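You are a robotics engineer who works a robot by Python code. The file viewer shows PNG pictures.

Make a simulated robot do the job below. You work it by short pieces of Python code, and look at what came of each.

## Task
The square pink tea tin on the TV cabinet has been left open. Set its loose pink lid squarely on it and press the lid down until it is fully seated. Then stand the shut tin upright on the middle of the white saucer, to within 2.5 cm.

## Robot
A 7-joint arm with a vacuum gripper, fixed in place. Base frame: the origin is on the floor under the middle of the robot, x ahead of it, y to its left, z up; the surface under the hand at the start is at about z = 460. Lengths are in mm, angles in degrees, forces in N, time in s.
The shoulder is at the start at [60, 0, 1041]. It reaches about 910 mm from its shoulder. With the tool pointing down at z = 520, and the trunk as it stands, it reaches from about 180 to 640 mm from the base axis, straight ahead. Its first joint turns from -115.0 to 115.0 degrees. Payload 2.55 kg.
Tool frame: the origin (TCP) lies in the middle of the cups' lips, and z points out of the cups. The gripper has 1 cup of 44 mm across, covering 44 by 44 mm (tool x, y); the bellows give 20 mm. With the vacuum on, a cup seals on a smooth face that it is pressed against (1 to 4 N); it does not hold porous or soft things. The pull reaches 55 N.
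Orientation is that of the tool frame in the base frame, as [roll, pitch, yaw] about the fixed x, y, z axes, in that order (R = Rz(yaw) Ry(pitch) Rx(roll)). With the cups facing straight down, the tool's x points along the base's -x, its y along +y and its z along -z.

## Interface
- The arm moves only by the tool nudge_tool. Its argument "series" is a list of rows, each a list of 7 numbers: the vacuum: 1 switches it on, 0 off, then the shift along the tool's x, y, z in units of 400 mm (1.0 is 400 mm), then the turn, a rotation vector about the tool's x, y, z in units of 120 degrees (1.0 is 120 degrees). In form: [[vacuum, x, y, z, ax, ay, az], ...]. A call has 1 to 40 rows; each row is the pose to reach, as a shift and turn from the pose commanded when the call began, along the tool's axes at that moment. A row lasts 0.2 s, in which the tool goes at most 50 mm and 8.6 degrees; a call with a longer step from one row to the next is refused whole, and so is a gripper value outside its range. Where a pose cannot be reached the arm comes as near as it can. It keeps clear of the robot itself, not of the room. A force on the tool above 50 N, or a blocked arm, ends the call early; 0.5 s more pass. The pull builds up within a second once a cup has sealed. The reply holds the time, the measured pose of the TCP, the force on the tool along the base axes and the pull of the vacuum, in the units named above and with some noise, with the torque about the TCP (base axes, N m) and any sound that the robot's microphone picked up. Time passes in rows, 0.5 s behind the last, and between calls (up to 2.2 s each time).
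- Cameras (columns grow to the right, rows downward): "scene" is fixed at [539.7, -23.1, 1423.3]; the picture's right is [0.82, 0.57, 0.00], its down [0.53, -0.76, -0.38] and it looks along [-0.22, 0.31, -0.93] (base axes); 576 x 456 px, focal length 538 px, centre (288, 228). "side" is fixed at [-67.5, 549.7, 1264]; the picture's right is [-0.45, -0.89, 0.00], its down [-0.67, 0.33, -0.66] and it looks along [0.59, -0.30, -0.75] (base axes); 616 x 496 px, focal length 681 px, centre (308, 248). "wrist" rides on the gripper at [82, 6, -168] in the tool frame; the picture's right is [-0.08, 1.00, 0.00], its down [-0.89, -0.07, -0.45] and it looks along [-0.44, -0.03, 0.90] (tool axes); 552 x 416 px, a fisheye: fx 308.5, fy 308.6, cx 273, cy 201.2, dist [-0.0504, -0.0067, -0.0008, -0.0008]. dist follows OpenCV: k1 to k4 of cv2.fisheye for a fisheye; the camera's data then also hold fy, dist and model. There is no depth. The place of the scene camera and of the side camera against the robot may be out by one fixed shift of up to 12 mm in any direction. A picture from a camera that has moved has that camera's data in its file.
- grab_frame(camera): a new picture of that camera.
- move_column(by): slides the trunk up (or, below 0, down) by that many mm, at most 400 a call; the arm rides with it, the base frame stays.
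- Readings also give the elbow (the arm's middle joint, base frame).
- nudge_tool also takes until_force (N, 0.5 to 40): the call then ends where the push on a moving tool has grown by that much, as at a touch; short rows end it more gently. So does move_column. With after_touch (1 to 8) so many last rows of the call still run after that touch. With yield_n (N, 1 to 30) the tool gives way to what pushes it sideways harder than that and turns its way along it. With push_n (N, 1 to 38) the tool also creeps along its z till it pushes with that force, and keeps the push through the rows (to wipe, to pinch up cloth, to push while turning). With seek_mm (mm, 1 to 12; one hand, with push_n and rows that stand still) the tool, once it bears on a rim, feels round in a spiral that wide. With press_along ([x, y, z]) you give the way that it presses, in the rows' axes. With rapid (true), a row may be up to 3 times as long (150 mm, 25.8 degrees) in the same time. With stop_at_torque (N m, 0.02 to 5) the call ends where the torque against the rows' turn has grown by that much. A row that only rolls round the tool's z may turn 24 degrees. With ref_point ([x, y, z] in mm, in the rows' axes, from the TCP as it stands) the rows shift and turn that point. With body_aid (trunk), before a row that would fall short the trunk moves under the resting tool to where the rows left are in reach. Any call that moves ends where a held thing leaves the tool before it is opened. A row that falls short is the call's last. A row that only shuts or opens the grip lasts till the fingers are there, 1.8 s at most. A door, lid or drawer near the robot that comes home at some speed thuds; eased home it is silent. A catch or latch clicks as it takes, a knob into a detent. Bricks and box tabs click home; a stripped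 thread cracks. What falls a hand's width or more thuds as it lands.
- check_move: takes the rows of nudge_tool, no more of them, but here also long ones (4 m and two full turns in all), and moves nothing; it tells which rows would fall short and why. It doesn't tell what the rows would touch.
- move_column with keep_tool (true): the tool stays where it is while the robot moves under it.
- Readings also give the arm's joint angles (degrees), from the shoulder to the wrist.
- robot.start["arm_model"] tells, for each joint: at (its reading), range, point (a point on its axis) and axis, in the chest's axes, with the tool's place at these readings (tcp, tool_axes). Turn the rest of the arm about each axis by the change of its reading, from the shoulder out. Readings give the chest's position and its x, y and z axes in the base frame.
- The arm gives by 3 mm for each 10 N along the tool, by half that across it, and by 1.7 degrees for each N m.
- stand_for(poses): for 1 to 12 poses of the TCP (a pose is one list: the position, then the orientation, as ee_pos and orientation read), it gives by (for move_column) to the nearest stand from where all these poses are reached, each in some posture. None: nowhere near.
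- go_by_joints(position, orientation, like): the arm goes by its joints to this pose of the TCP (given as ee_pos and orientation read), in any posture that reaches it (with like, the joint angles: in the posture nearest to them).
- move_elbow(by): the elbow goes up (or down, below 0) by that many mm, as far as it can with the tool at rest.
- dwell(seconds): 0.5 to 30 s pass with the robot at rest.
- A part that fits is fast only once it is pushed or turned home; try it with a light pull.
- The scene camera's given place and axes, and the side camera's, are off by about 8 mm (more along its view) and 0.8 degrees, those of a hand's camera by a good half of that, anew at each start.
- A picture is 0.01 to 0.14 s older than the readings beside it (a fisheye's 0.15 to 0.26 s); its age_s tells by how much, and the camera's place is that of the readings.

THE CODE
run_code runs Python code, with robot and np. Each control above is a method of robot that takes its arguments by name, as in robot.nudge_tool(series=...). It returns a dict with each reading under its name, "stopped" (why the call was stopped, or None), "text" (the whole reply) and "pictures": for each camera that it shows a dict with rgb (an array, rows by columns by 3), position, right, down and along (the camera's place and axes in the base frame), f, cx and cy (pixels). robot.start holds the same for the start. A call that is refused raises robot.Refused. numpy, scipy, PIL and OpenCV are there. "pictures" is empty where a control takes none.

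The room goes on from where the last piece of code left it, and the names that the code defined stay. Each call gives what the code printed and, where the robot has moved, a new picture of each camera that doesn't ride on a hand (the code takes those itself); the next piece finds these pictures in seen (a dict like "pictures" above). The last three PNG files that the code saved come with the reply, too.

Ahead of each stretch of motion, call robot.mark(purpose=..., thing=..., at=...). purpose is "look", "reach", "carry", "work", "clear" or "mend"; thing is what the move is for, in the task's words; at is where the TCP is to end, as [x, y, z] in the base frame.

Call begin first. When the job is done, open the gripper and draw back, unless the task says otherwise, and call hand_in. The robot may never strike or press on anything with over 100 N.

Request:
begin()

```text
The code runs in /workdir/runs/start0.
time_s: 0.0
ee_pos: [293.3, 234.4, 732.5]
orientation: [-179.9, 0.0, -179.9]
contact_force: [0.5, 0.1, -0.6]
moment: [-0.02, 0.04, 0.01]
pull: 0.2
joint angles: [-44.8, 13.6, 30.4, 112.8, 0.1, 23.1, 44.7]
elbow: [180.2, 120.2, 1281.7]
trunk travel left (down, up): [-593.0, 397.0]
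chest position: [0.0, 0.6, 1041.9]
chest axes: [[1.0, 0.0004, -0.0002], [-0.0004, 1.0, -0.002], [0.0002, 0.002, 1.0]]
at 0 s; pictures: scene, side
```

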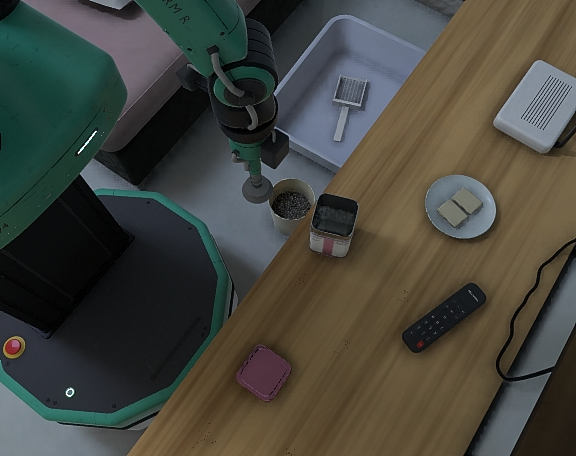

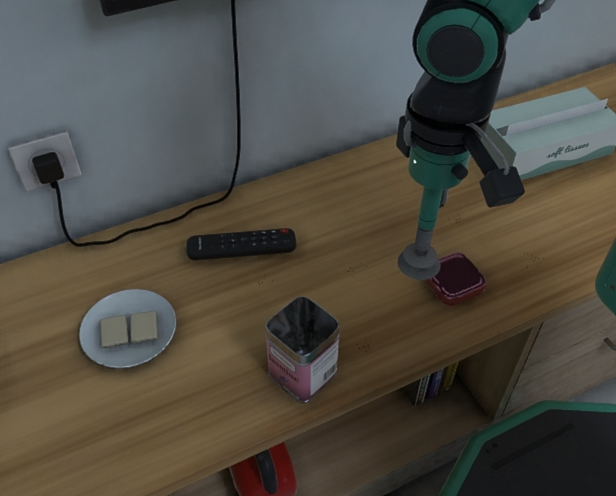

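```python
from PIL import Image
import cv2
print(robot.start.keys())
print(robot.start['arm_model'])
P={}
for c in ['scene','side','wrist']:
    r=robot.grab_frame(camera=c)
    p=r['pictures'][c]; P[c]=p
    print(c,{k:v for k,v in p.items() if k!='rgb'})
    Image.fromarray(p['rgb']).resize((p['rgb'].shape[1]*2,p['rgb'].shape[0]*2),Image.LANCZOS).save(c+'0.png')
```

```text
dict_keys(['stopped', 'text', 'time_s', 'ee_pos', 'orientation', 'contact_force', 'moment', 'pull', 'joint angles', 'elbow', 'trunk travel left (down, up)', 'chest position', 'chest axes', 'pictures', 'arm_model'])
{'at': [-44.82, 13.6, 30.42, 112.82, 0.1, 23.12, 44.7], 'range': [[-112.0, 112.0], [-18.0, 155.0], [-26.0, 95.0], [2.0, 147.0], [-164.0, 164.0], [-115.0, 55.0], [-172.0, 172.0]], 'point': [[59.8, -1.9, -99.8], [59.8, -2.1, 0.2], [85.9, 23.6, 152.8], [181.4, 118.4, 240.9], [233.0, 169.7, 162.1], [293.1, 229.8, -35.5], [293.1, 230.0, -105.5]], 'axis': [[0.0002, 0.002, -1.0], [-0.7049, 0.7093, 0.0013], [-0.7049, 0.7093, 0.0013], [-0.7049, 0.7093, 0.0013], [0.2792, 0.2791, -0.9188], [-0.7037, 0.7105, 0.002], [0.0003, 0.003, -1.0]], 'slides': [False, False, False, False, False, False, False], 'tcp': [293.1, 230.6, -308.5], 'tool_axes': [[-1.0, -0.0004, -0.0003], [-0.0004, 1.0, 0.003], [0.0003, 0.003, -1.0]]}
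scene {'position': array([ 539.7,  -23.1, 1423.3]), 'right': array([0.8189, 0.5739, 0.    ]), 'down': array([ 0.5316, -0.7587, -0.3766]), 'along': array([-0.2161,  0.3084, -0.9264]), 'f': 538.0, 'cx': 288.0, 'cy': 228.0, 'age_s': 0.03}
side {'position': array([ -67.5,  549.7, 1264. ]), 'right': array([-0.4476, -0.8943,  0.    ]), 'down': array([-0.6686,  0.3346, -0.6641]), 'along': array([ 0.5938, -0.2972, -0.7477]), 'f': 681.4, 'cx': 308.0, 'cy': 248.0, 'age_s': 0.036}
wrist {'position': array([212.2, 240.7, 899.7]), 'right': array([ 7.70e-02,  9.97e-01, -1.00e-04]), 'down': array([ 0.8925, -0.0688,  0.4457]), 'along': array([ 0.4445, -0.0344, -0.8951]), 'f': 308.5, 'cx': 273.0, 'cy': 201.2, 'fy': 308.6, 'dist': array([-0.0504, -0.0067, -0.0008, -0.0008]), 'model': 'fisheye', 'age_s': 0.181}
at 0 s; pictures: scene0.png, side0.png, wrist0.png
```

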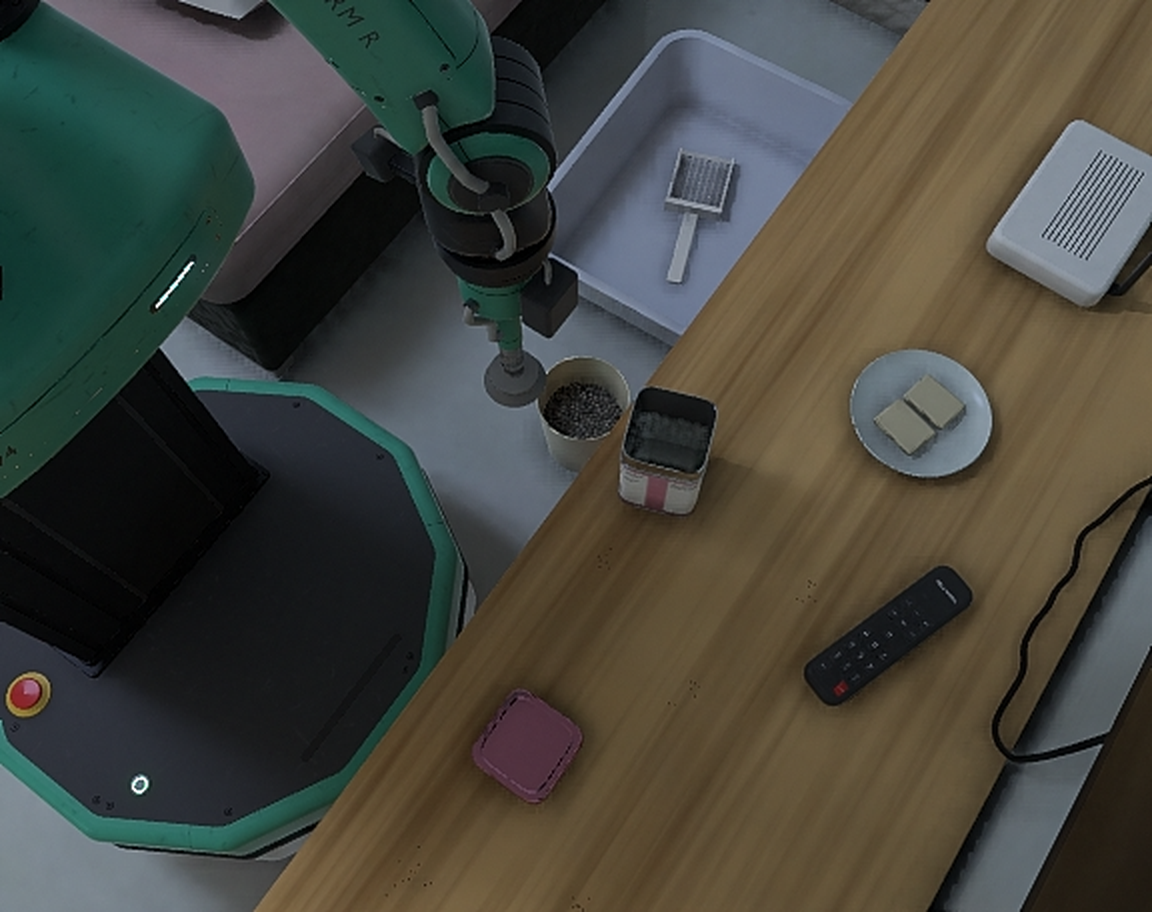

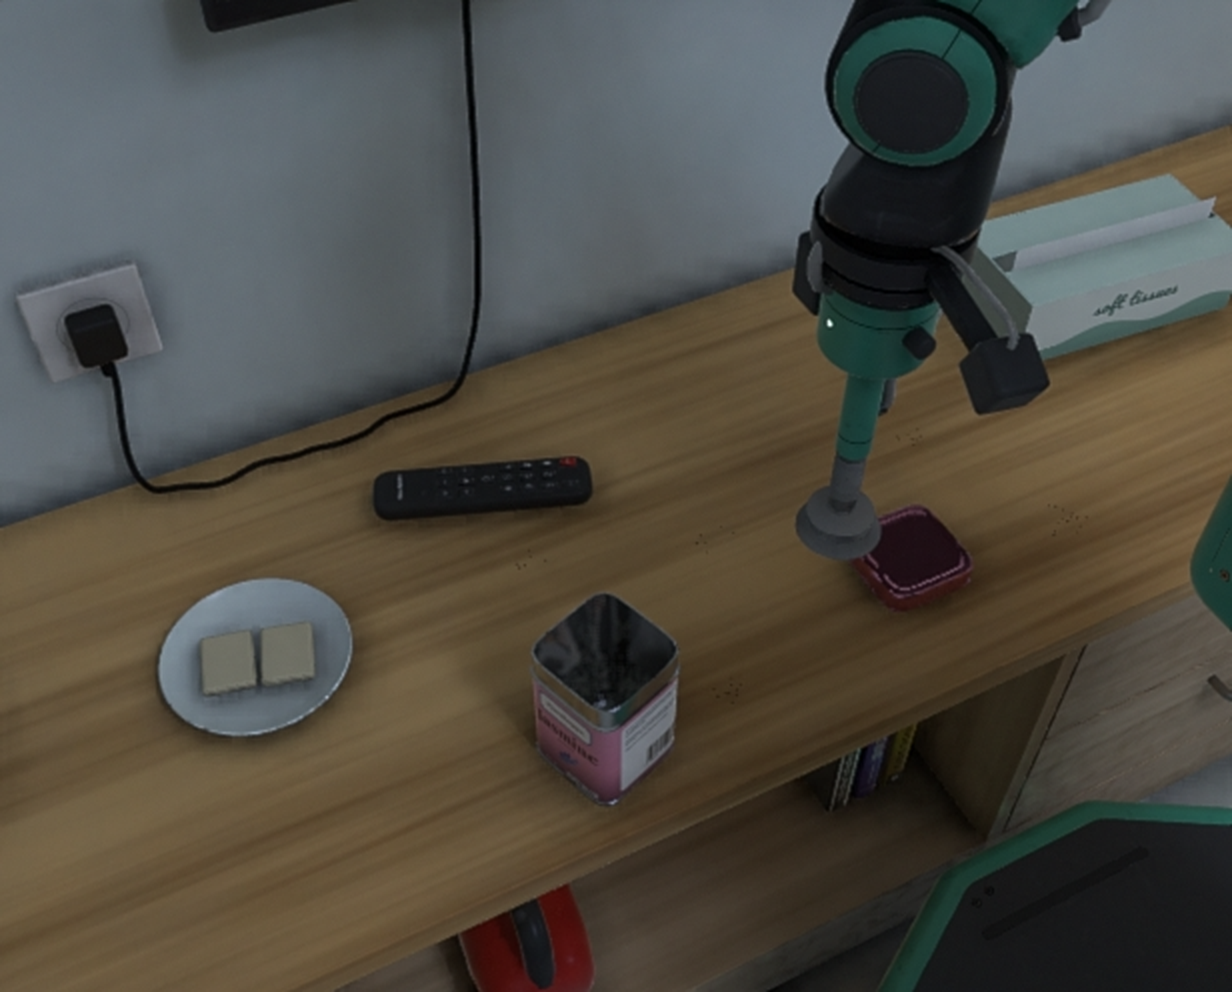

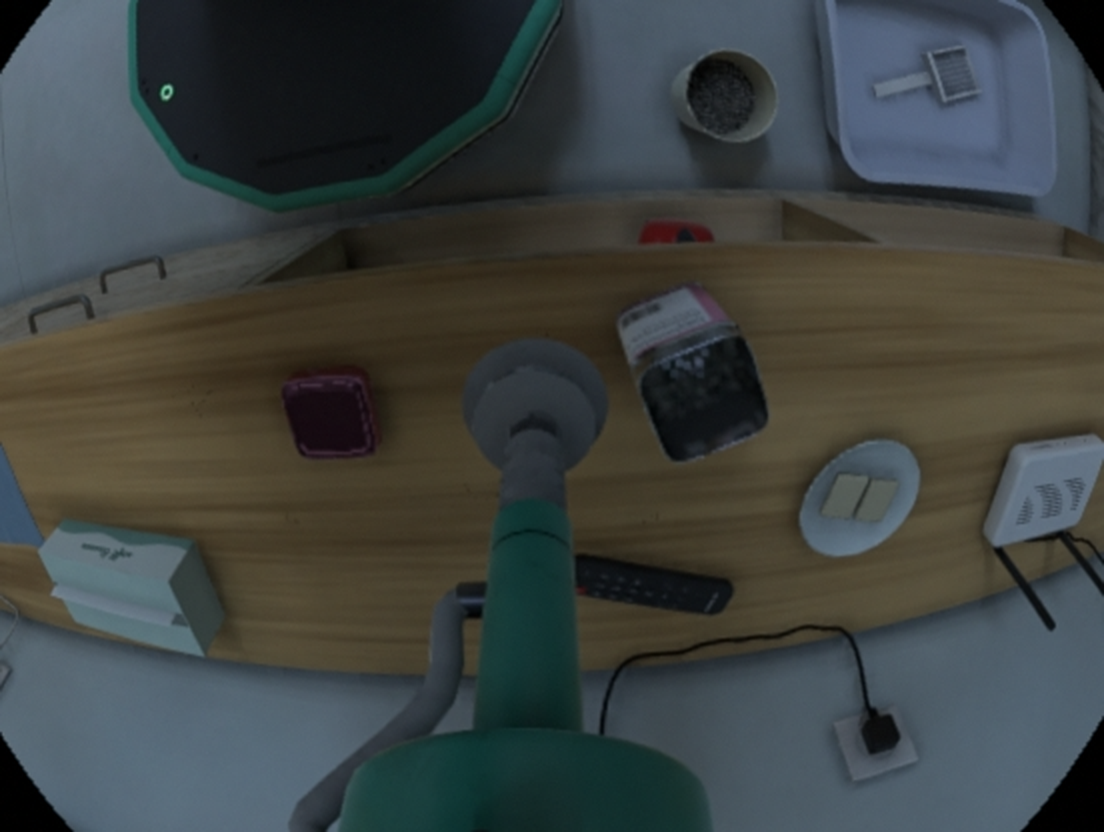

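```python
def grab(c,n=6):
    ims=[]
    for i in range(n):
        r=robot.grab_frame(camera=c); p=r['pictures'][c]; ims.append(p['rgb'].astype(np.float32))
    p=dict(p); p['avg']=np.mean(ims,0); p['name']=c
    return p
def crop(p,box,s=8,gain=1.0,gamma=1.0):
    a=p['avg'] if 'avg' in p else p['rgb'].astype(np.float32)
    x0,y0,x1,y1=box
    c=a[y0:y1,x0:x1]
    c=cv2.resize(c,None,fx=s,fy=s,interpolation=cv2.INTER_CUBIC)
    c=np.clip(c*gain,0,255); c=255*(c/255)**gamma
    return np.ascontiguousarray(c.astype(np.uint8))
def hcat(ims):
    h=max(i.shape[0] for i in ims)
    return np.hstack([np.pad(i,((0,h-i.shape[0]),(0,4),(0,0))) for i in ims])
def save(a,n): Image.fromarray(a).save(n)
for c in P: P[c]=grab(c,8)
print(robot.grab_frame(camera='side')['text'])
save(hcat([crop(P['scene'],(418,165,504,250),8,1.4),crop(P['side'],(72,280,184,376),7,1.4)]),'a.png')
save(hcat([crop(P['scene'],(298,185,372,265),9,1.5,.8),crop(P['side'],(255,290,350,410),7,1.5,.8)]),'b.png')
save(hcat([crop(P['scene'],(228,338,300,408),9,1.5,.8),crop(P['side'],(420,245,495,315),9,1.5,.8)]),'c.png')
```

```text
taken
at 0 s; pictures: a.png, b.png, c.png
```

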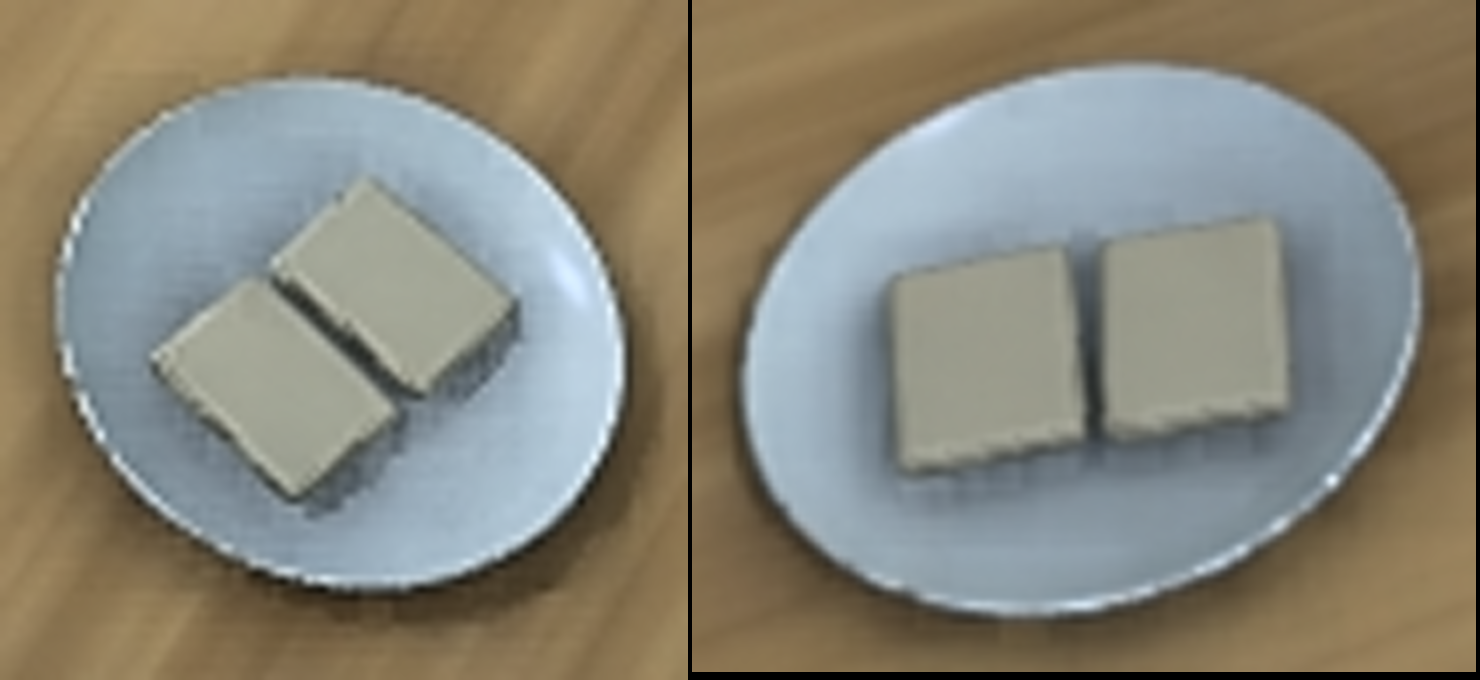

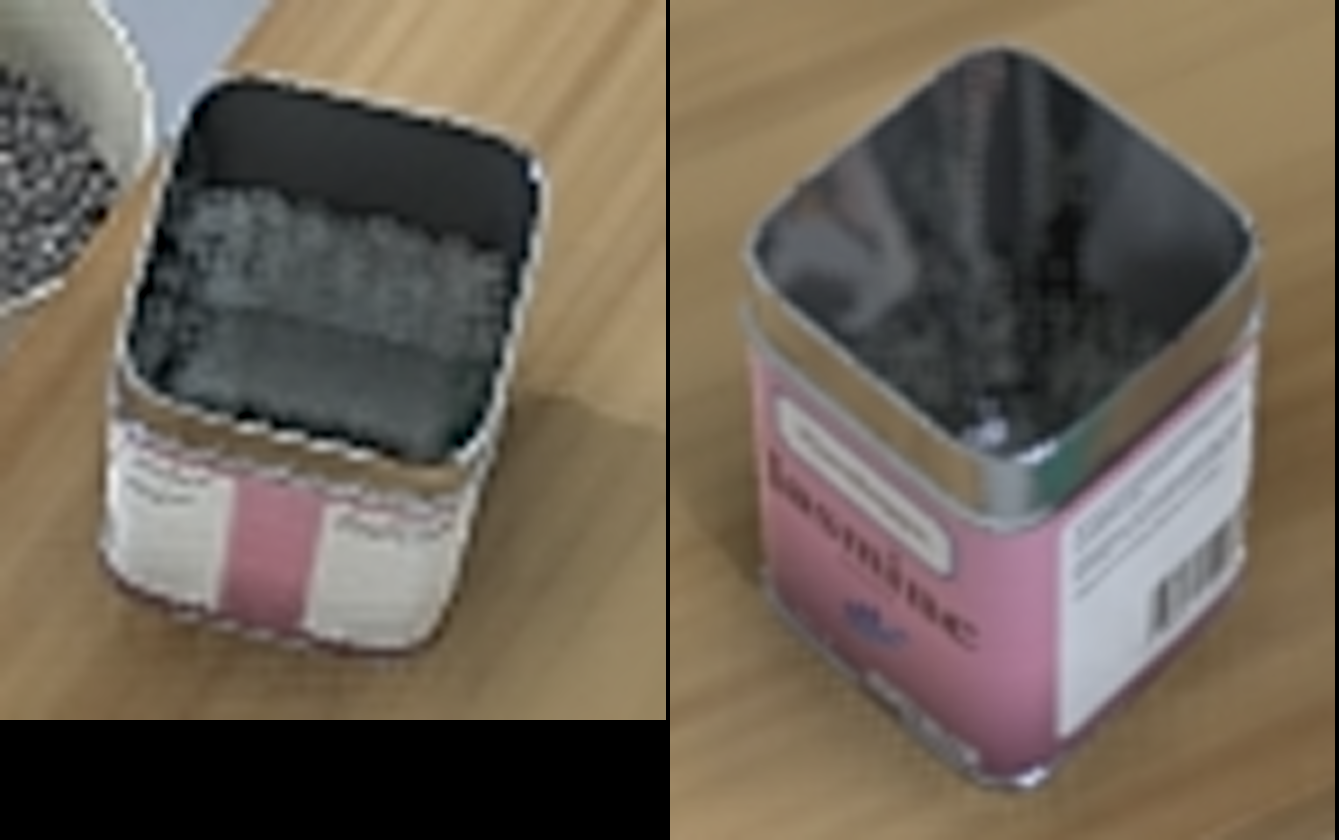

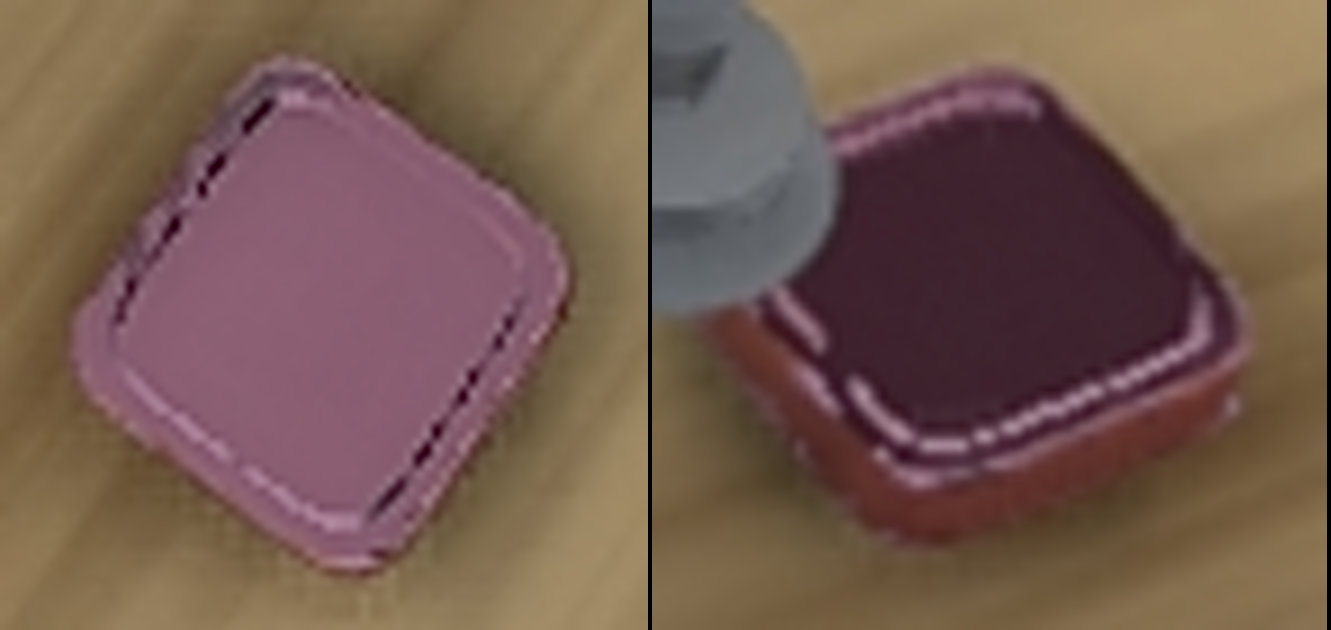

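```python
from scipy.spatial.transform import Rotation as Rot
from scipy.optimize import least_squares
from scipy.ndimage import map_coordinates, gaussian_filter
def camR(p):
    M=np.array([p['right'],p['down'],p['along']]).T
    u,s,vt=np.linalg.svd(M); return u@vt
def proj(p,X,R=None,t=None):
    R=camR(p) if R is None else R; t=p['position'] if t is None else t
    Y=(np.atleast_2d(X)-t)@R
    if p.get('model')=='fisheye':
        r=np.hypot(Y[:,0],Y[:,1]); th=np.arctan2(r,Y[:,2]); k=p['dist']
        td=th*(1+k[0]*th**2+k[1]*th**4+k[2]*th**6+k[3]*th**8)
        s=td/np.maximum(r,1e-9)
        return np.c_[p['f']*Y[:,0]*s+p['cx'],p['fy']*Y[:,1]*s+p['cy']]
    return np.c_[p['f']*Y[:,0]/Y[:,2]+p['cx'],p['f']*Y[:,1]/Y[:,2]+p['cy']]
def ray(p,uv,R=None):
    R=camR(p) if R is None else R
    x=(uv[0]-p['cx'])/p['f']; y=(uv[1]-p['cy'])/p.get('fy',p['f'])
    if p.get('model')=='fisheye':
        td=np.hypot(x,y); th=td;k=p['dist']
        for i in range(30): th=td/(1+k[0]*th**2+k[1]*th**4+k[2]*th**6+k[3]*th**8)
        d=np.array([x/td*np.sin(th),y/td*np.sin(th),np.cos(th)])
    else: d=np.array([x,y,1.]); d/=np.linalg.norm(d)
    return R@d
def onz(p,uv,z,R=None,t=None):
    t=p['position'] if t is None else t
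    d=ray(p,uv,R); return t+d*(z-t[2])/d[2]
def tri(obs):
    A=np.zeros((3,3));b=np.zeros(3)
    for p,uv in obs:
        d=ray(p,uv);M=np.eye(3)-np.outer(d,d);A+=M;b+=M@p['position']
    X=np.linalg.solve(A,b)
    return X,[np.round(proj(p,X)[0]-uv,1) for p,uv in obs]
np.set_printoptions(precision=2,suppress=True,linewidth=150)
sc,sd,wr=P['scene'],P['side'],P['wrist']
print('tin top',tri([(sc,(298+335/9,185+268/9)),(sd,(255+(1003-670)/7,290+250/7)),(wr,(352,198))]))
print('lid top',tri([(sc,(228+322/9,338+315/9)),(sd,(420+(965-652)/9,245+272/9)),(wr,(164,208))]))
print('saucer',tri([(sc,(418+340/8,165+333/8)),(sd,(72+(1085-692)/7,280+335/7)),(wr,(430,249))]))
for p in (sc,sd,wr): print(proj(p,robot.start['ee_pos']))
save(hcat([crop(wr,(298,132,395,240),7,1.8,.8),crop(wr,(130,172,205,240),8,1.8,.8)]),'a.png')
save(hcat([crop(sc,(230,150,290,212),8,1.5,.8),crop(sd,(388,220,452,290),8,1.5,.8),crop(wr,(222,160,312,260),6,1.8,.8)]),'b.png')
```

```text
tin top (array([388.4 , 332.1 , 549.24]), [array([-2. ,  1.5]), array([-2. , -1.7]), array([ 1.9, -0.9])])
lid top (array([432.08,  44.88, 451.51]), [array([-3.8,  1.5]), array([ 0.5, -3.6]), array([ 5.1, -1. ])])
saucer (array([564.57, 530.63, 449.15]), [array([-2.1,  1.2]), array([-3.1, -2.7]), array([ 0.4, -1.2])])
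[[250.39 181.9 ]]
[[424.38 253.99]]
[[272.96 198.35]]
at 0 s; pictures: a.png, b.png
```

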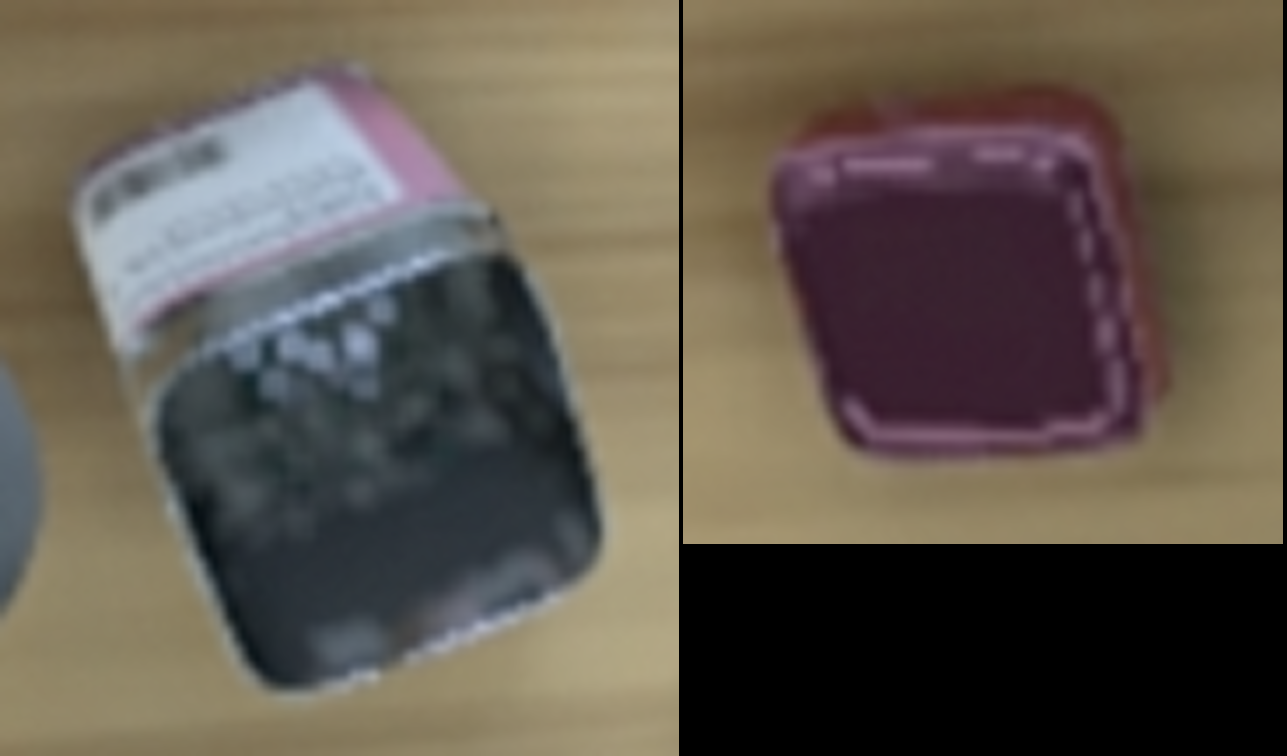

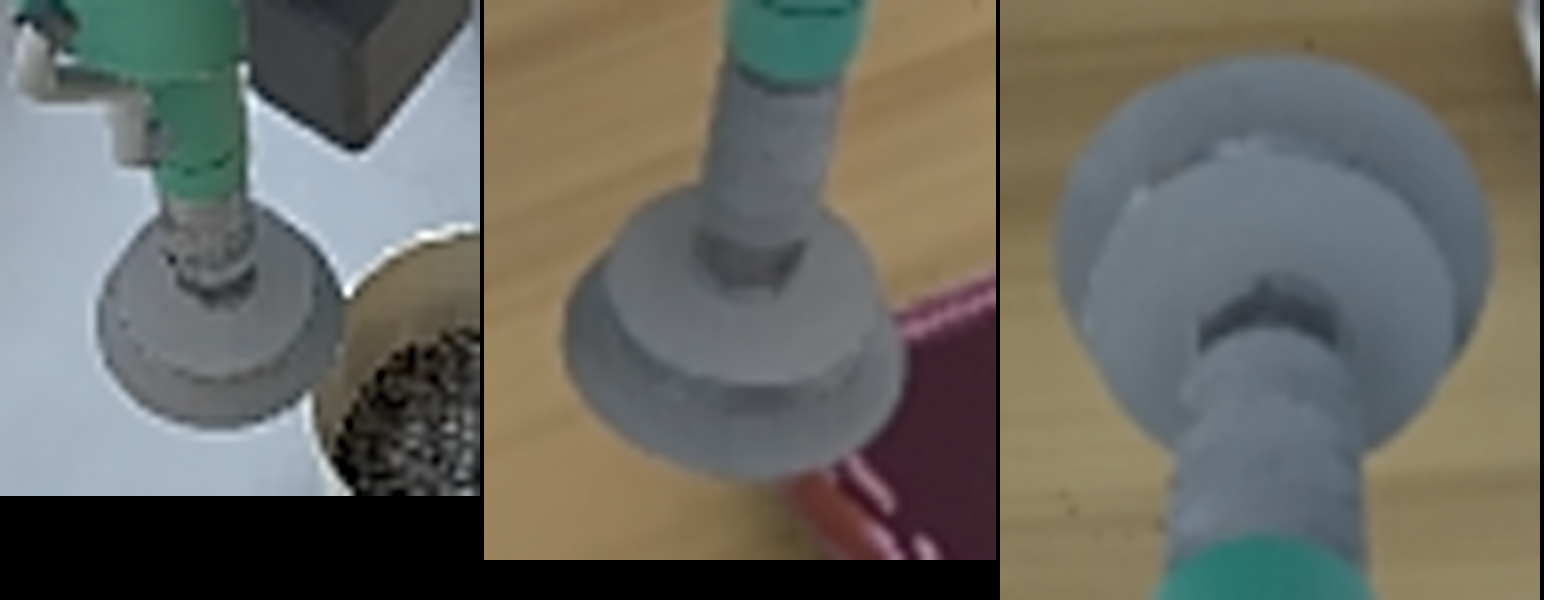

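```python
def cp(box,s,xo,pts): 
    a=np.array(pts,float); return np.c_[box[0]+(a[:,0]-xo)/s, box[1]+a[:,1]/s]
def Rof(o): return Rot.from_euler('xyz',o,degrees=True).as_matrix()
st=robot.start
T0=(Rof(st['orientation']),np.array(st['ee_pos'],float))
print(st['ee_pos'],st['orientation'])
Rm=T0[0].T@camR(wr); tm=T0[0].T@(wr['position']-T0[1]); print(Rm.T,tm)
for p in (sc,sd,wr): p['T']=T0
def rsq(cx,cy,z,yaw,h,r,n=8,m=6):
    pts=[]
    for k in range(4):
        a0=k*np.pi/2; c,s=np.cos(a0),np.sin(a0); M=np.array([[c,-s],[s,c]])
        seg=[[h,y] for y in np.linspace(-(h-r),h-r,m,endpoint=False)]+[[h-r+r*np.cos(a),h-r+r*np.sin(a)] for a in np.linspace(0,np.pi/2,n,endpoint=False)]
        pts+=list(np.array(seg)@M.T)
    pts=np.array(pts); a=np.radians(yaw); M=np.array([[np.cos(a),-np.sin(a)],[np.sin(a),np.cos(a)]])
    q=pts@M.T+[cx,cy]; return np.c_[q,np.full(len(q),z)]
def circ(c,r,R=np.eye(3),n=72):
    a=np.linspace(0,2*np.pi,n,endpoint=False); return np.c_[r*np.cos(a),r*np.sin(a),0*a]@R.T+c
def sdist(pts,poly):
    A=poly;B=np.roll(poly,-1,0);D=B-A
    W=pts[:,None]-A[None]; t=np.clip((W*D).sum(2)/np.maximum((D*D).sum(1),1e-12),0,1)
    E=W-t[...,None]*D; d=np.linalg.norm(E,axis=2); i=d.argmin(1); j=np.arange(len(pts))
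    sg=np.sign(((pts-poly.mean(0))*E[j,i]).sum(1))
    return d[j,i]*sg
def overlay(p,box,s,curves=(),pts=(),gain=1.5,gamma=.8):
    im=crop(p,box,s,gain,gamma)
    for c in curves:
        q=((c-[box[0],box[1]])*s-.5); cv2.polylines(im,[np.round(q*16).astype(np.int32)],True,(0,255,0),1,cv2.LINE_AA,4)
    for c in pts:
        for q in (np.atleast_2d(c)-[box[0],box[1]])*s-.5: cv2.circle(im,(int(round(q[0])),int(round(q[1]))),2,(255,0,0),-1)
    return im
save(crop(sc,(180,230,500,456),4,1.6,.8),'a.png')
save(crop(sd,(170,190,560,380),4,1.6,.8),'b.png')
save(crop(wr,(70,140,470,320),4,1.9,.8),'c.png')
```

```text
[293.3, 234.4, 732.5] [-179.9, 0.0, -179.9]
[[-0.08  1.   -0.  ]
 [-0.89 -0.07 -0.45]
 [-0.44 -0.03  0.9 ]] [  81.09    6.15 -167.21]
at 0 s; pictures: a.png, b.png, c.png
```

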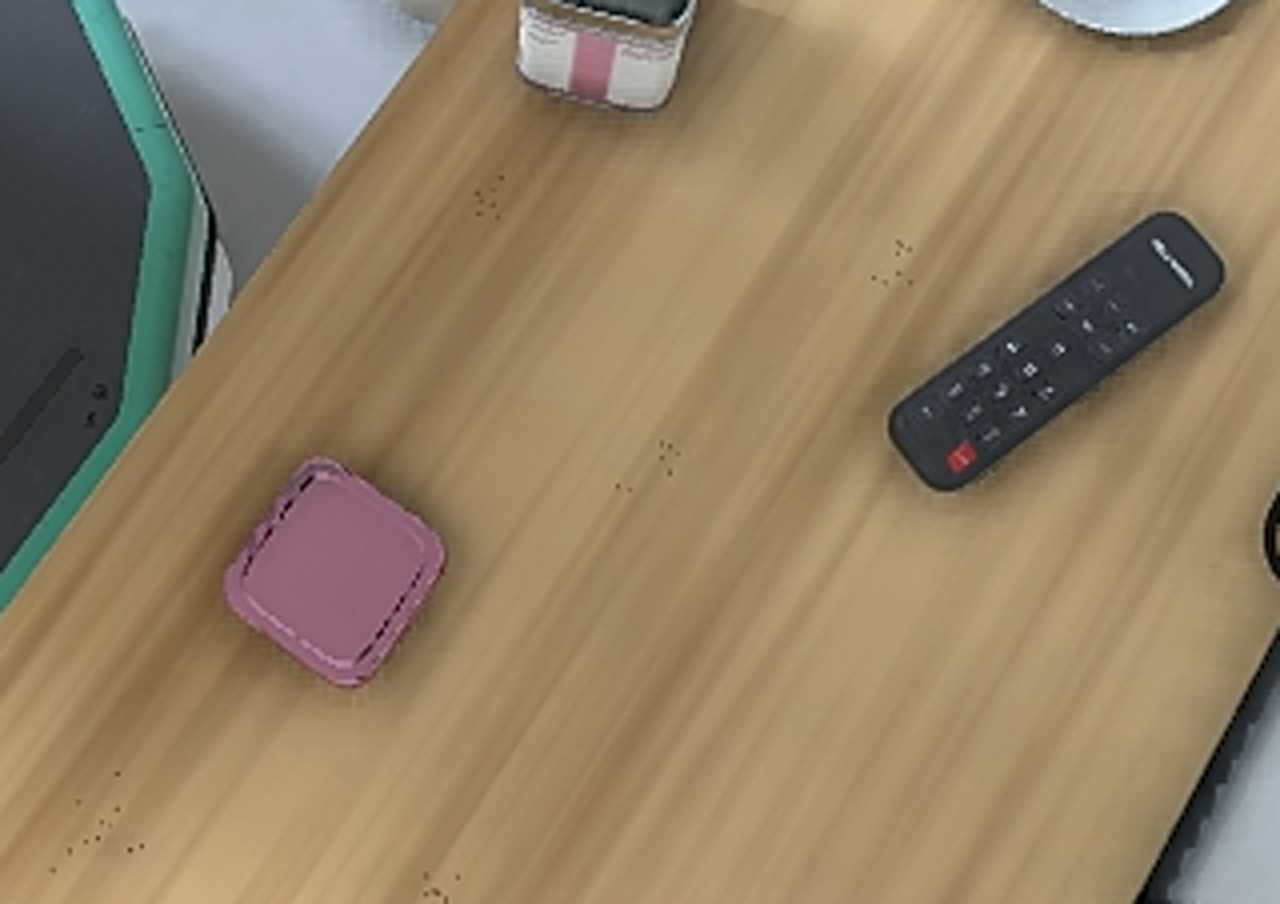

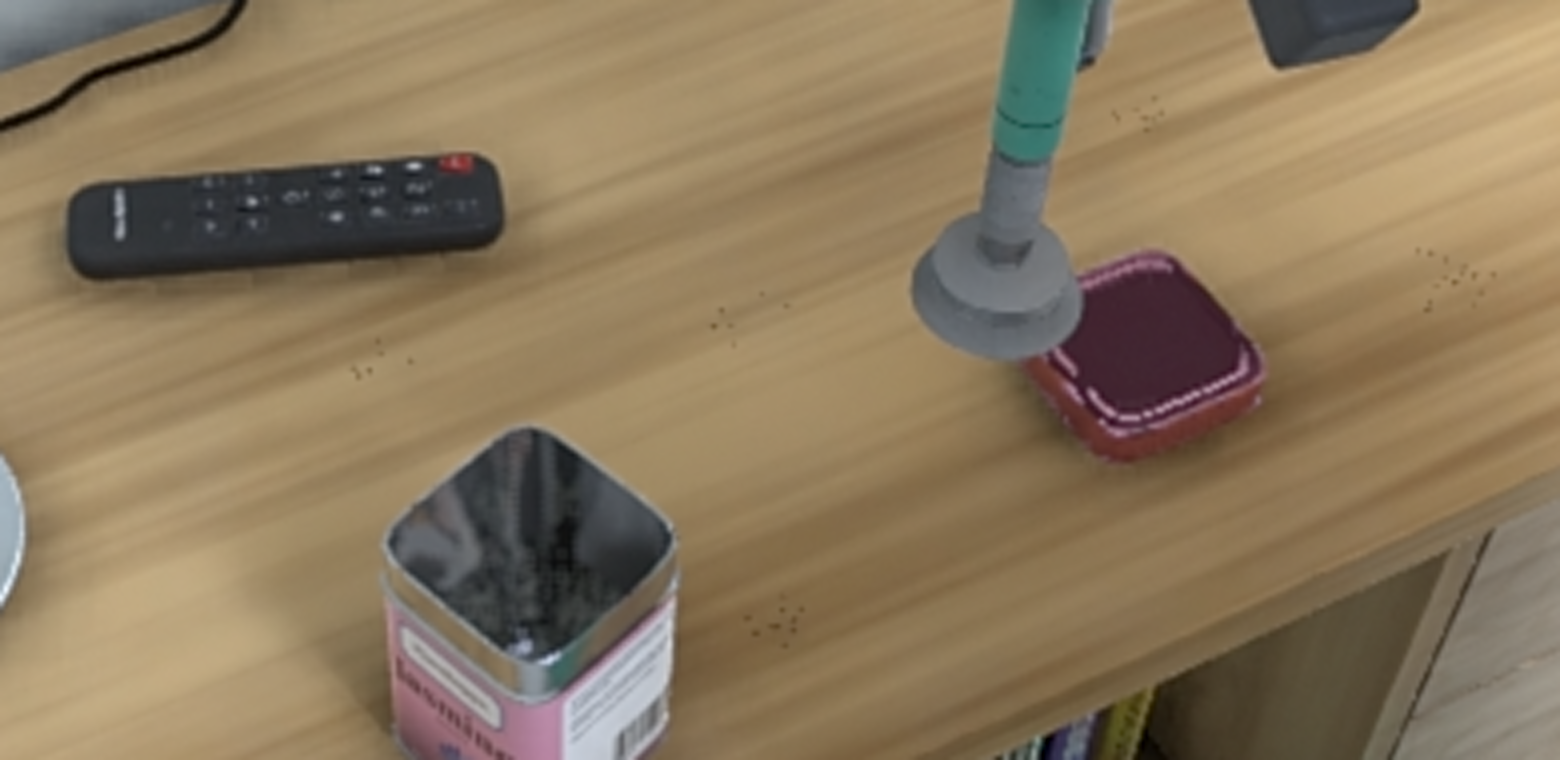

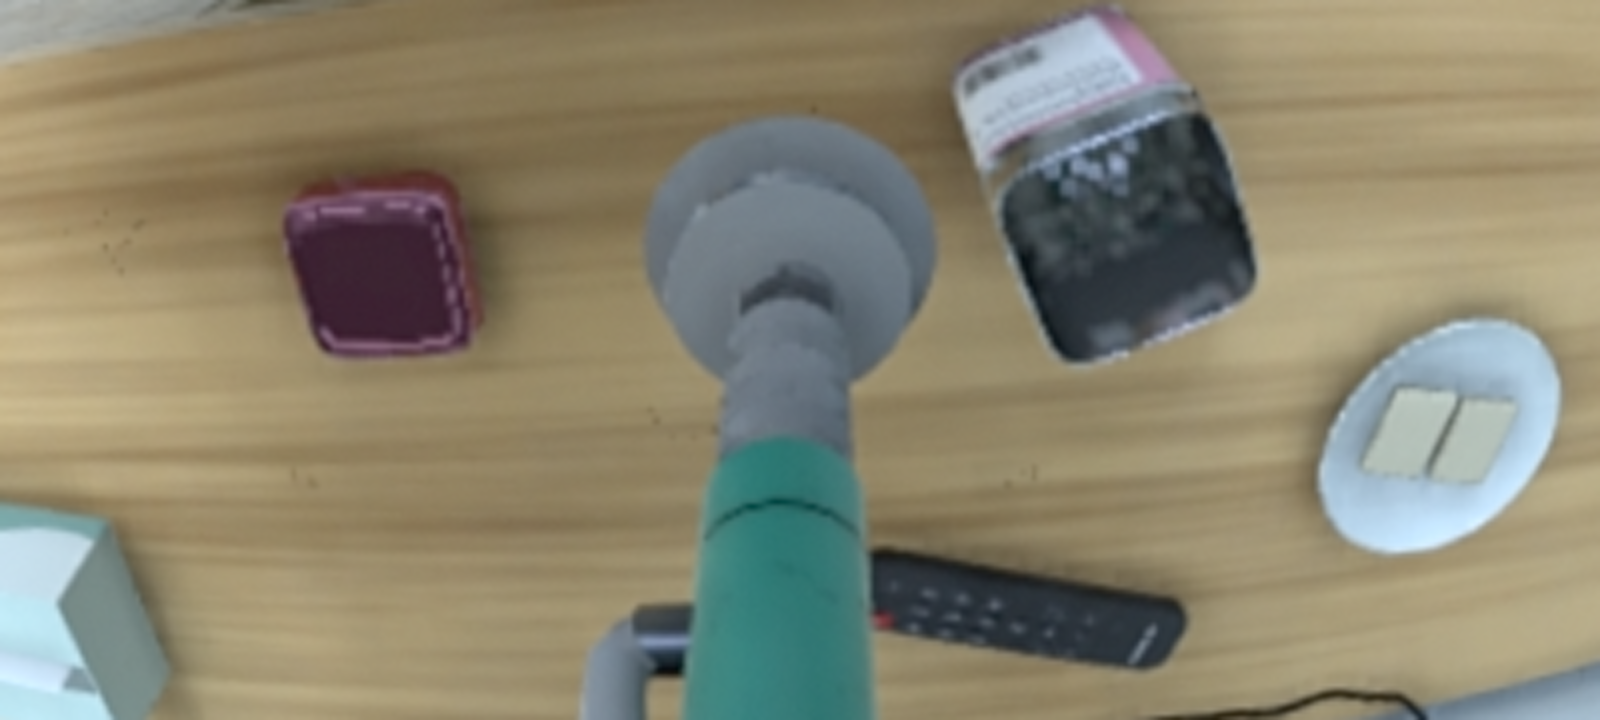

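```python
OBS=[] # (view, curve name, pts)
OBS+=[(sc,'rim',cp((298,185),9,0,[(240,76),(300,85),(400,112),(500,138),(540,175),(537,240),(520,330),(497,420),(450,462),(380,450),(280,427),(180,403),(125,355),(135,280),(160,195),(185,120)])),
(sd,'rim',cp((255,290),7,670,[(1000,47),(1060,72),(1150,140),(1230,205),(1255,250),(1220,305),(1130,385),(1060,445),(1010,457),(950,435),(860,365),(780,298),(750,255),(780,205),(870,128),(950,65)])),
(wr,'rim',cp((298,132),7,0,[(490,250),(400,272),(300,310),(200,355),(155,410),(175,510),(215,610),(255,680),(300,693),(400,668),(500,625),(580,585),(605,530),(585,430),(550,330),(520,270)])),
(sc,'lidtop',cp((228,338),9,0,[(290,57),(400,117),(500,190),(568,270),(520,385),(450,487),(360,568),(260,523),(150,442),(74,345),(130,250),(210,130)])),
(sd,'lidtop',cp((420,245),9,652,[(860,112),(930,80),(1000,66),(1070,105),(1150,195),(1230,285),(1250,335),(1200,385),(1100,422),(1000,462),(920,482),(820,395)])),
(sd,'lidbot',cp((420,245),9,652,[(1230,420),(1100,485),(1000,527),(920,546),(860,520),(790,440),(730,365)])),
(wr,'lidtop',cp((130,172),8,683,[(775,170),(790,270),(825,400),(870,460),(980,459),(1100,450),(1143,420),(1125,300),(1095,170),(1050,132),(950,133),(830,143)])),
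(wr,'lidbot',cp((130,172),8,683,[(850,103),(950,95),(1050,88),(1105,110),(1135,230),(1165,370)])),
(sc,'cup',cp((230,150),8,0,[(97,320),(108,370),(150,410),(220,428),(285,405),(330,360),(345,310),(330,260),(108,275)])),
(sd,'cup',cp((388,220),8,484,[(563,330),(575,385),(630,440),(700,470),(780,477),(850,450),(895,400),(905,355),(580,280)])),
(wr,'cup',cp((222,160),6,1000,[(1056,240),(1075,165),(1130,102),(1200,65),(1275,54),(1350,66),(1420,105),(1475,175),(1493,250),(1480,325),(1065,310)])),
(sc,'saucer',cp((418,165),8,0,[(310,75),(440,100),(560,195),(625,350),(590,485),(490,565),(370,590),(230,560),(110,460),(58,310),(90,195),(180,108)])),
(sd,'saucer',cp((72,280),7,692,[(1130,62),(1280,90),(1385,170),(1422,290),(1385,420),(1280,525),(1130,603),(1020,615),(880,585),(780,495),(743,375),(790,245),(900,133),(1010,78)])),
(wr,'saucer',cp((70,140),4,0,[(1480,319),(1540,345),(1561,400),(1540,475),(1470,535),(1400,553),(1340,530),(1318,475),(1345,400),(1410,340)])),
(sd,'tinbot',cp((255,290),7,670,[(775,610),(850,680),(940,755),(1010,792),(1070,760),(1160,675),(1235,600)])),
(sc,'tinbot',cp((298,185),9,0,[(102,565),(140,603),(250,635),(380,662),(435,645)])),
(wr,'tinbot',cp((298,132),7,0,[(85,165),(160,122),(250,85),(335,60)])),
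]
PTS={} # name -> list of (view,uv)
def addp(n,v,box,s,xo,uv): PTS.setdefault(n,[]).append((v,cp(box,s,xo,[uv])[0]))
addp('red',sc,(180,230),4,0,(961,458));addp('red',sd,(170,190),4,0,(456,162));addp('red',wr,(70,140),4,0,(880,622))
addp('logo',sc,(180,230),4,0,(1172,263));addp('logo',sd,(170,190),4,0,(120,214));addp('logo',wr,(70,140),4,0,(1143,644))
for n,a,b,c in [('b1',(367,177),(900,462),(1518,400)),('b2',(518,300),(893,275),(1483,485)),('b3',(152,355),(1288,400),(1398,387)),('b4',(292,495),(1275,215),(1362,470))]:
    addp(n,sc,(418,165),8,0,a);addp(n,sd,(72,280),7,692,b);addp(n,wr,(70,140),4,0,c)
addp('led',sc,(0,0),2,0,(140,784));addp('led',wr,(0,0),2,0,(167,92))
par={'scene':np.zeros(6),'side':np.zeros(6),'wrist':np.zeros(6),'common':np.zeros(3),
 'tin':np.array([388,332,560,20,35,12.]),'lid':np.array([432,45,477,0,37,13.]),'table':np.array([460.]),'saucer':np.array([565,530,475,70.]),'tinb':np.array([1.])}
for n in PTS: par[n]=tri(PTS[n])[0]
tm=np.array([81.5,6.1,-167.6])
def campose(v,q):
    d=q[v['name']]; dR=Rot.from_rotvec(np.radians(d[3:])).as_matrix()
    if v['name']=='wrist':
        R0=camR(v); return R0@dR, v['position']+R0@d[:3]
    R0=camR(v); return R0@dR, v['position']+R0@d[:3]+q['common']
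def pj(v,X,q=None): return proj(v,X,*campose(v,par if q is None else q))
def curve(n,v,q):
    t=q['tin'];l=q['lid']
    if n=='rim': return rsq(*t)
    if n=='tinbot': return rsq(t[0],t[1],q['table'][0]+1,t[3],t[4]+q['tinb'][0],t[5]+q['tinb'][0])
    if n=='lidtop': return rsq(*l)
    if n=='lidbot': return rsq(l[0],l[1],q['table'][0],l[3],l[4]+.3,l[5])
    if n=='cup': return circ(v['T'][1],22,v['T'][0])
    if n=='saucer': return circ(q['saucer'][:3],q['saucer'][3])
def priors(q):
    return [q['scene']/[5,5,8,.5,.5,.5],q['side']/[5,5,8,.5,.5,.5],q['wrist']/[3,3,4,.3,.3,.3],q['common']/5,(q['table']-460)/6,(q['tinb']-1)/1]
def resid(q,verbose=False):
    r=[]
    for v,n,pts in OBS:
        e=sdist(pts,pj(v,curve(n,v,q),q)); r.append(e/0.4/np.sqrt(max(1,len(e)/16)))
        if verbose: print(v['name'],v.get('id',''),n,len(e),'mean %.2f rms %.2f'%(e.mean(),np.sqrt((e**2).mean())))
    for n,ob in PTS.items():
        for v,uv in ob:
            e=pj(v,q[n],q)[0]-uv; r.append(e/0.5)
            if verbose>1: print(n,v['name'],e)
    return np.concatenate(r+priors(q))
def solve(keys=None,verbose=1):
    keys=list(par) if keys is None else keys
    sz=np.cumsum([0]+[len(par[k]) for k in keys])
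    def un(x):
        q=dict(par); q.update({k:x[sz[i]:sz[i+1]] for i,k in enumerate(keys)}); return q
    s=least_squares(lambda x:resid(un(x)),np.concatenate([par[k] for k in keys]),loss='soft_l1',f_scale=2,x_scale='jac',max_nfev=60)
    par.update(un(s.x)); sg=np.sqrt(np.diag(np.linalg.pinv(s.jac.T@s.jac)))
    resid(par,verbose)
    for i,k in enumerate(keys): print(k,par[k],'+-',sg[sz[i]:sz[i+1]])
solve(verbose=2)
```

```text
scene  rim 16 mean -0.08 rms 0.40
side  rim 16 mean -0.08 rms 0.35
wrist  rim 16 mean 0.13 rms 0.41
scene  lidtop 12 mean 0.31 rms 0.42
side  lidtop 12 mean -0.05 rms 0.26
side  lidbot 7 mean 0.08 rms 0.32
wrist  lidtop 12 mean -0.32 rms 0.40
wrist  lidbot 6 mean -0.05 rms 0.42
scene  cup 9 mean 0.08 rms 0.26
side  cup 9 mean 0.03 rms 0.18
wrist  cup 11 mean 0.01 rms 0.14
scene  saucer 12 mean -0.05 rms 0.25
side  saucer 14 mean -0.04 rms 0.37
wrist  saucer 10 mean 0.34 rms 0.74
side  tinbot 7 mean -0.15 rms 0.31
scene  tinbot 5 mean 0.09 rms 0.31
wrist  tinbot 4 mean 0.23 rms 0.25
red scene [ 0.35 -0.19]
red side [0.18 0.09]
red wrist [-0.2  -0.05]
logo scene [ 0.09 -0.06]
logo side [0.06 0.02]
logo wrist [-0.03 -0.02]
b1 scene [ 0.14 -0.14]
b1 side [0.27 0.61]
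b1 wrist [0.   1.01]
b2 scene [-0.04  0.01]
b2 side [-0.08 -0.2 ]
b2 wrist [-0.03 -0.28]
b3 scene [-0.14  0.34]
b3 side [0.07 0.13]
b3 wrist [0.45 0.22]
b4 scene [ 0.23 -0.18]
b4 side [0.16 0.16]
b4 wrist [-0.12  0.12]
led scene [0.31 0.12]
led wrist [-0.31 -0.37]
scene [-1.97 -8.41  8.19 -0.12 -0.54  0.45] +- [3.56 4.15 4.59 0.2  0.18 0.21]
side [ 2.11 -6.84 -0.02  0.15  0.15 -0.38] +- [3.46 4.01 4.37 0.17 0.18 0.19]
wrist [ 3.23 -2.89  1.43  0.08 -0.01 -0.04] +- [0.5  0.48 0.74 0.15 0.15 0.2 ]
common [-2.89  0.92  3.79] +- [3.59 3.38 4.24]
tin [377.7  328.13 572.98  20.02  35.76  13.96] +- [0.8  0.65 1.39 0.45 0.2  0.58]
lid [420.16  50.3  477.19   0.01  37.4   13.77] +- [1.21 1.25 2.15 0.58 0.24 0.74]
table [460.18] +- [2.23]
saucer [548.72 520.69 473.03  68.02] +- [2.03 1.87 2.68 0.39]
tinb [1.47] +- [0.37]
red [616.03 244.23 478.41] +- [2.09 1.44 2.73]
logo [650.68 374.1  476.31] +- [2.38 1.72 2.87]
b1 [535.06 563.37 468.28] +- [2.22 2.14 3.05]
b2 [580.51 552.63 470.57] +- [2.38 2.18 3.01]
b3 [514.97 489.41 469.88] +- [1.96 1.74 2.86]
b4 [560.08 477.32 470.3 ] +- [2.12 1.8  2.88]
led [  84.14 -197.74  254.05] +- [2.74 3.55 5.59]
at 0 s; pictures: none, as the robot has not moved
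```

```python
poses=[[420,50,470,180,0,180],[420,50,620,180,0,180],[378,328,620,180,0,-160],[378,328,555,180,0,-160],[549,521,630,180,0,-160],[549,521,570,180,0,-160]]
r=robot.stand_for(poses=poses); print(r)
r=robot.stand_for(poses=poses[:4]); print(r)
r=robot.stand_for(poses=poses+[[575,545,570,180,0,-160]]); print(r)
r=robot.stand_for(poses=poses+[[590,560,570,180,0,-160]]); print(r)
def Rdown(yaw): return Rof([180,0,180+yaw])
CMD=[T0[0].copy(),T0[1].copy()]
def rows_for(path,vac,base=None):
    R0,p0=CMD if base is None else base
    out=[]
    for i,(p,R) in enumerate(path):
        v=vac[i] if hasattr(vac,'__len__') else vac
        out.append([float(v)]+list(map(float,R0.T@(np.array(p)-p0)/400))+list(map(float,np.degrees(Rot.from_matrix(R0.T@R).as_rotvec())/120)))
    return out
print(robot.check_move(series=rows_for([(p[:3],Rof(p[3:])) for p in poses],0)))
```

```text
{'stopped': None, 'text': 'by: None', 'by': None, 'pictures': {}}
{'stopped': None, 'text': 'by: 0.0', 'by': 0.0, 'pictures': {}}
{'stopped': None, 'text': 'by: None', 'by': None, 'pictures': {}}
{'stopped': None, 'text': 'by: None', 'by': None, 'pictures': {}}
{'stopped': None, 'text': 'would fall short: row 5, 6 (row 5: joint 6 at its end (1 is at the shoulder); short by 121.0 mm and 0.0 degrees; no clear posture reaches the last pose from here; with body_aid the robot looks for a place from which the rows are in reach)', 'would fall short': 'row 5, 6 (row 5: joint 6 at its end (1 is at the shoulder); short by 121.0 mm and 0.0 degrees; no clear posture reaches the last pose from here; with body_aid the robot looks for a place from which the rows are in reach)', 'pictures': {}}
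at 0 s; pictures: scene, side
```

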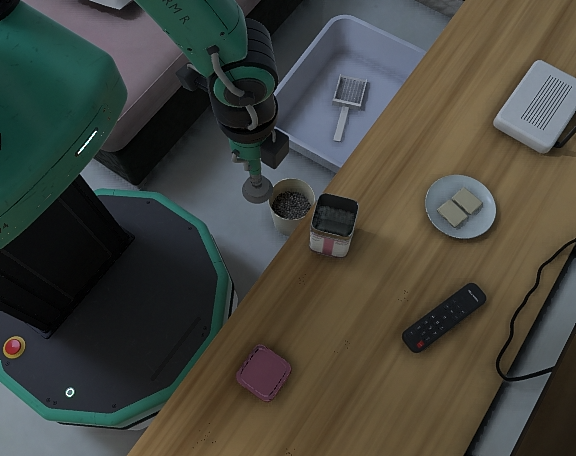

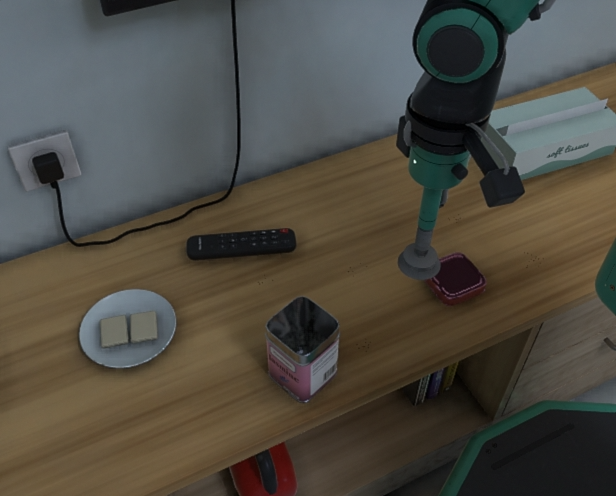

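```python
def eul(R): return list(map(float,Rot.from_matrix(R).as_euler('xyz',degrees=True)))
def Rlean(az,th,yaw):
    # tool z leans outward toward azimuth az by th
    ax=np.array([np.sin(np.radians(az)),-np.cos(np.radians(az)),0])
    return Rot.from_rotvec(ax*np.radians(th)).as_matrix()@Rdown(yaw)
S=np.array([548.7,520.7,470]); az=np.degrees(np.arctan2(S[1],S[0]-60)); u=np.array([np.cos(np.radians(az)),np.sin(np.radians(az)),0]); print(az)
def sf(ps): return robot.stand_for(poses=[list(map(float,p))+eul(R) for p,R in ps])['by']
for th in [6,8,10,12,14,16,18,20,22,25]:
    R=Rlean(az,th,20)
    print(th,R[:,2],'tilted tin',[sf([(S-u*o-R[:,2]*115,R)]) for o in (0,10,20)],'upright tin',[sf([(S-u*o+[0,0,115],R)]) for o in (0,10,20)])
import warnings; warnings.filterwarnings('ignore')
for a in [20,110,-70]:
    R=Rlean(a,90,a+180); n=R[:,2]
    print('side grip',a,R[:,0],[sf([(np.array([377.7,328.1,520])-n*(37+b),R)]) for b in (0,30,60)])
for a in [20,35,47,60,80,110]:
    R=Rlean(a,90,a+180); n=R[:,2]
    print('side place',a,[sf([(S+[0,0,h]-n*37,R)]) for h in (60,100)])
print(robot.grab_frame(camera='side').keys())
```

```text
46.815782735746176
6 [ 0.07  0.08 -0.99] tilted tin [None, None, None] upright tin [None, None, None]
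8 [ 0.1   0.1  -0.99] tilted tin [None, None, None] upright tin [None, None, None]
10 [ 0.12  0.13 -0.98] tilted tin [None, None, None] upright tin [None, None, None]
12 [ 0.14  0.15 -0.98] tilted tin [None, None, None] upright tin [None, None, None]
14 [ 0.17  0.18 -0.97] tilted tin [None, None, -200.0] upright tin [None, None, None]
16 [ 0.19  0.2  -0.96] tilted tin [None, -200.0, -200.0] upright tin [None, None, None]
18 [ 0.21  0.23 -0.95] tilted tin [-200.0, -200.0, -200.0] upright tin [None, None, None]
20 [ 0.23  0.25 -0.94] tilted tin [-200.0, -200.0, -200.0] upright tin [None, None, -200.0]
22 [ 0.26  0.27 -0.93] tilted tin [-200.0, -200.0, -200.0] upright tin [None, -200.0, -200.0]
25 [ 0.29  0.31 -0.91] tilted tin [-200.0, -200.0, -200.0] upright tin [-200.0, -200.0, -200.0]
side grip 20 [0. 0. 1.] [-500.0, -500.0, -500.0]
side grip 110 [0. 0. 1.] [-300.0, -300.0, -300.0]
side grip -70 [0. 0. 1.] [None, None, None]
side place 20 [-300.0, -300.0]
side place 35 [-300.0, -200.0]
side place 47 [None, None]
side place 60 [-300.0, -200.0]
side place 80 [-400.0, -400.0]
side place 110 [None, None]
dict_keys(['stopped', 'text', 'taken', 'pictures'])
at 0 s; pictures: scene, side
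```

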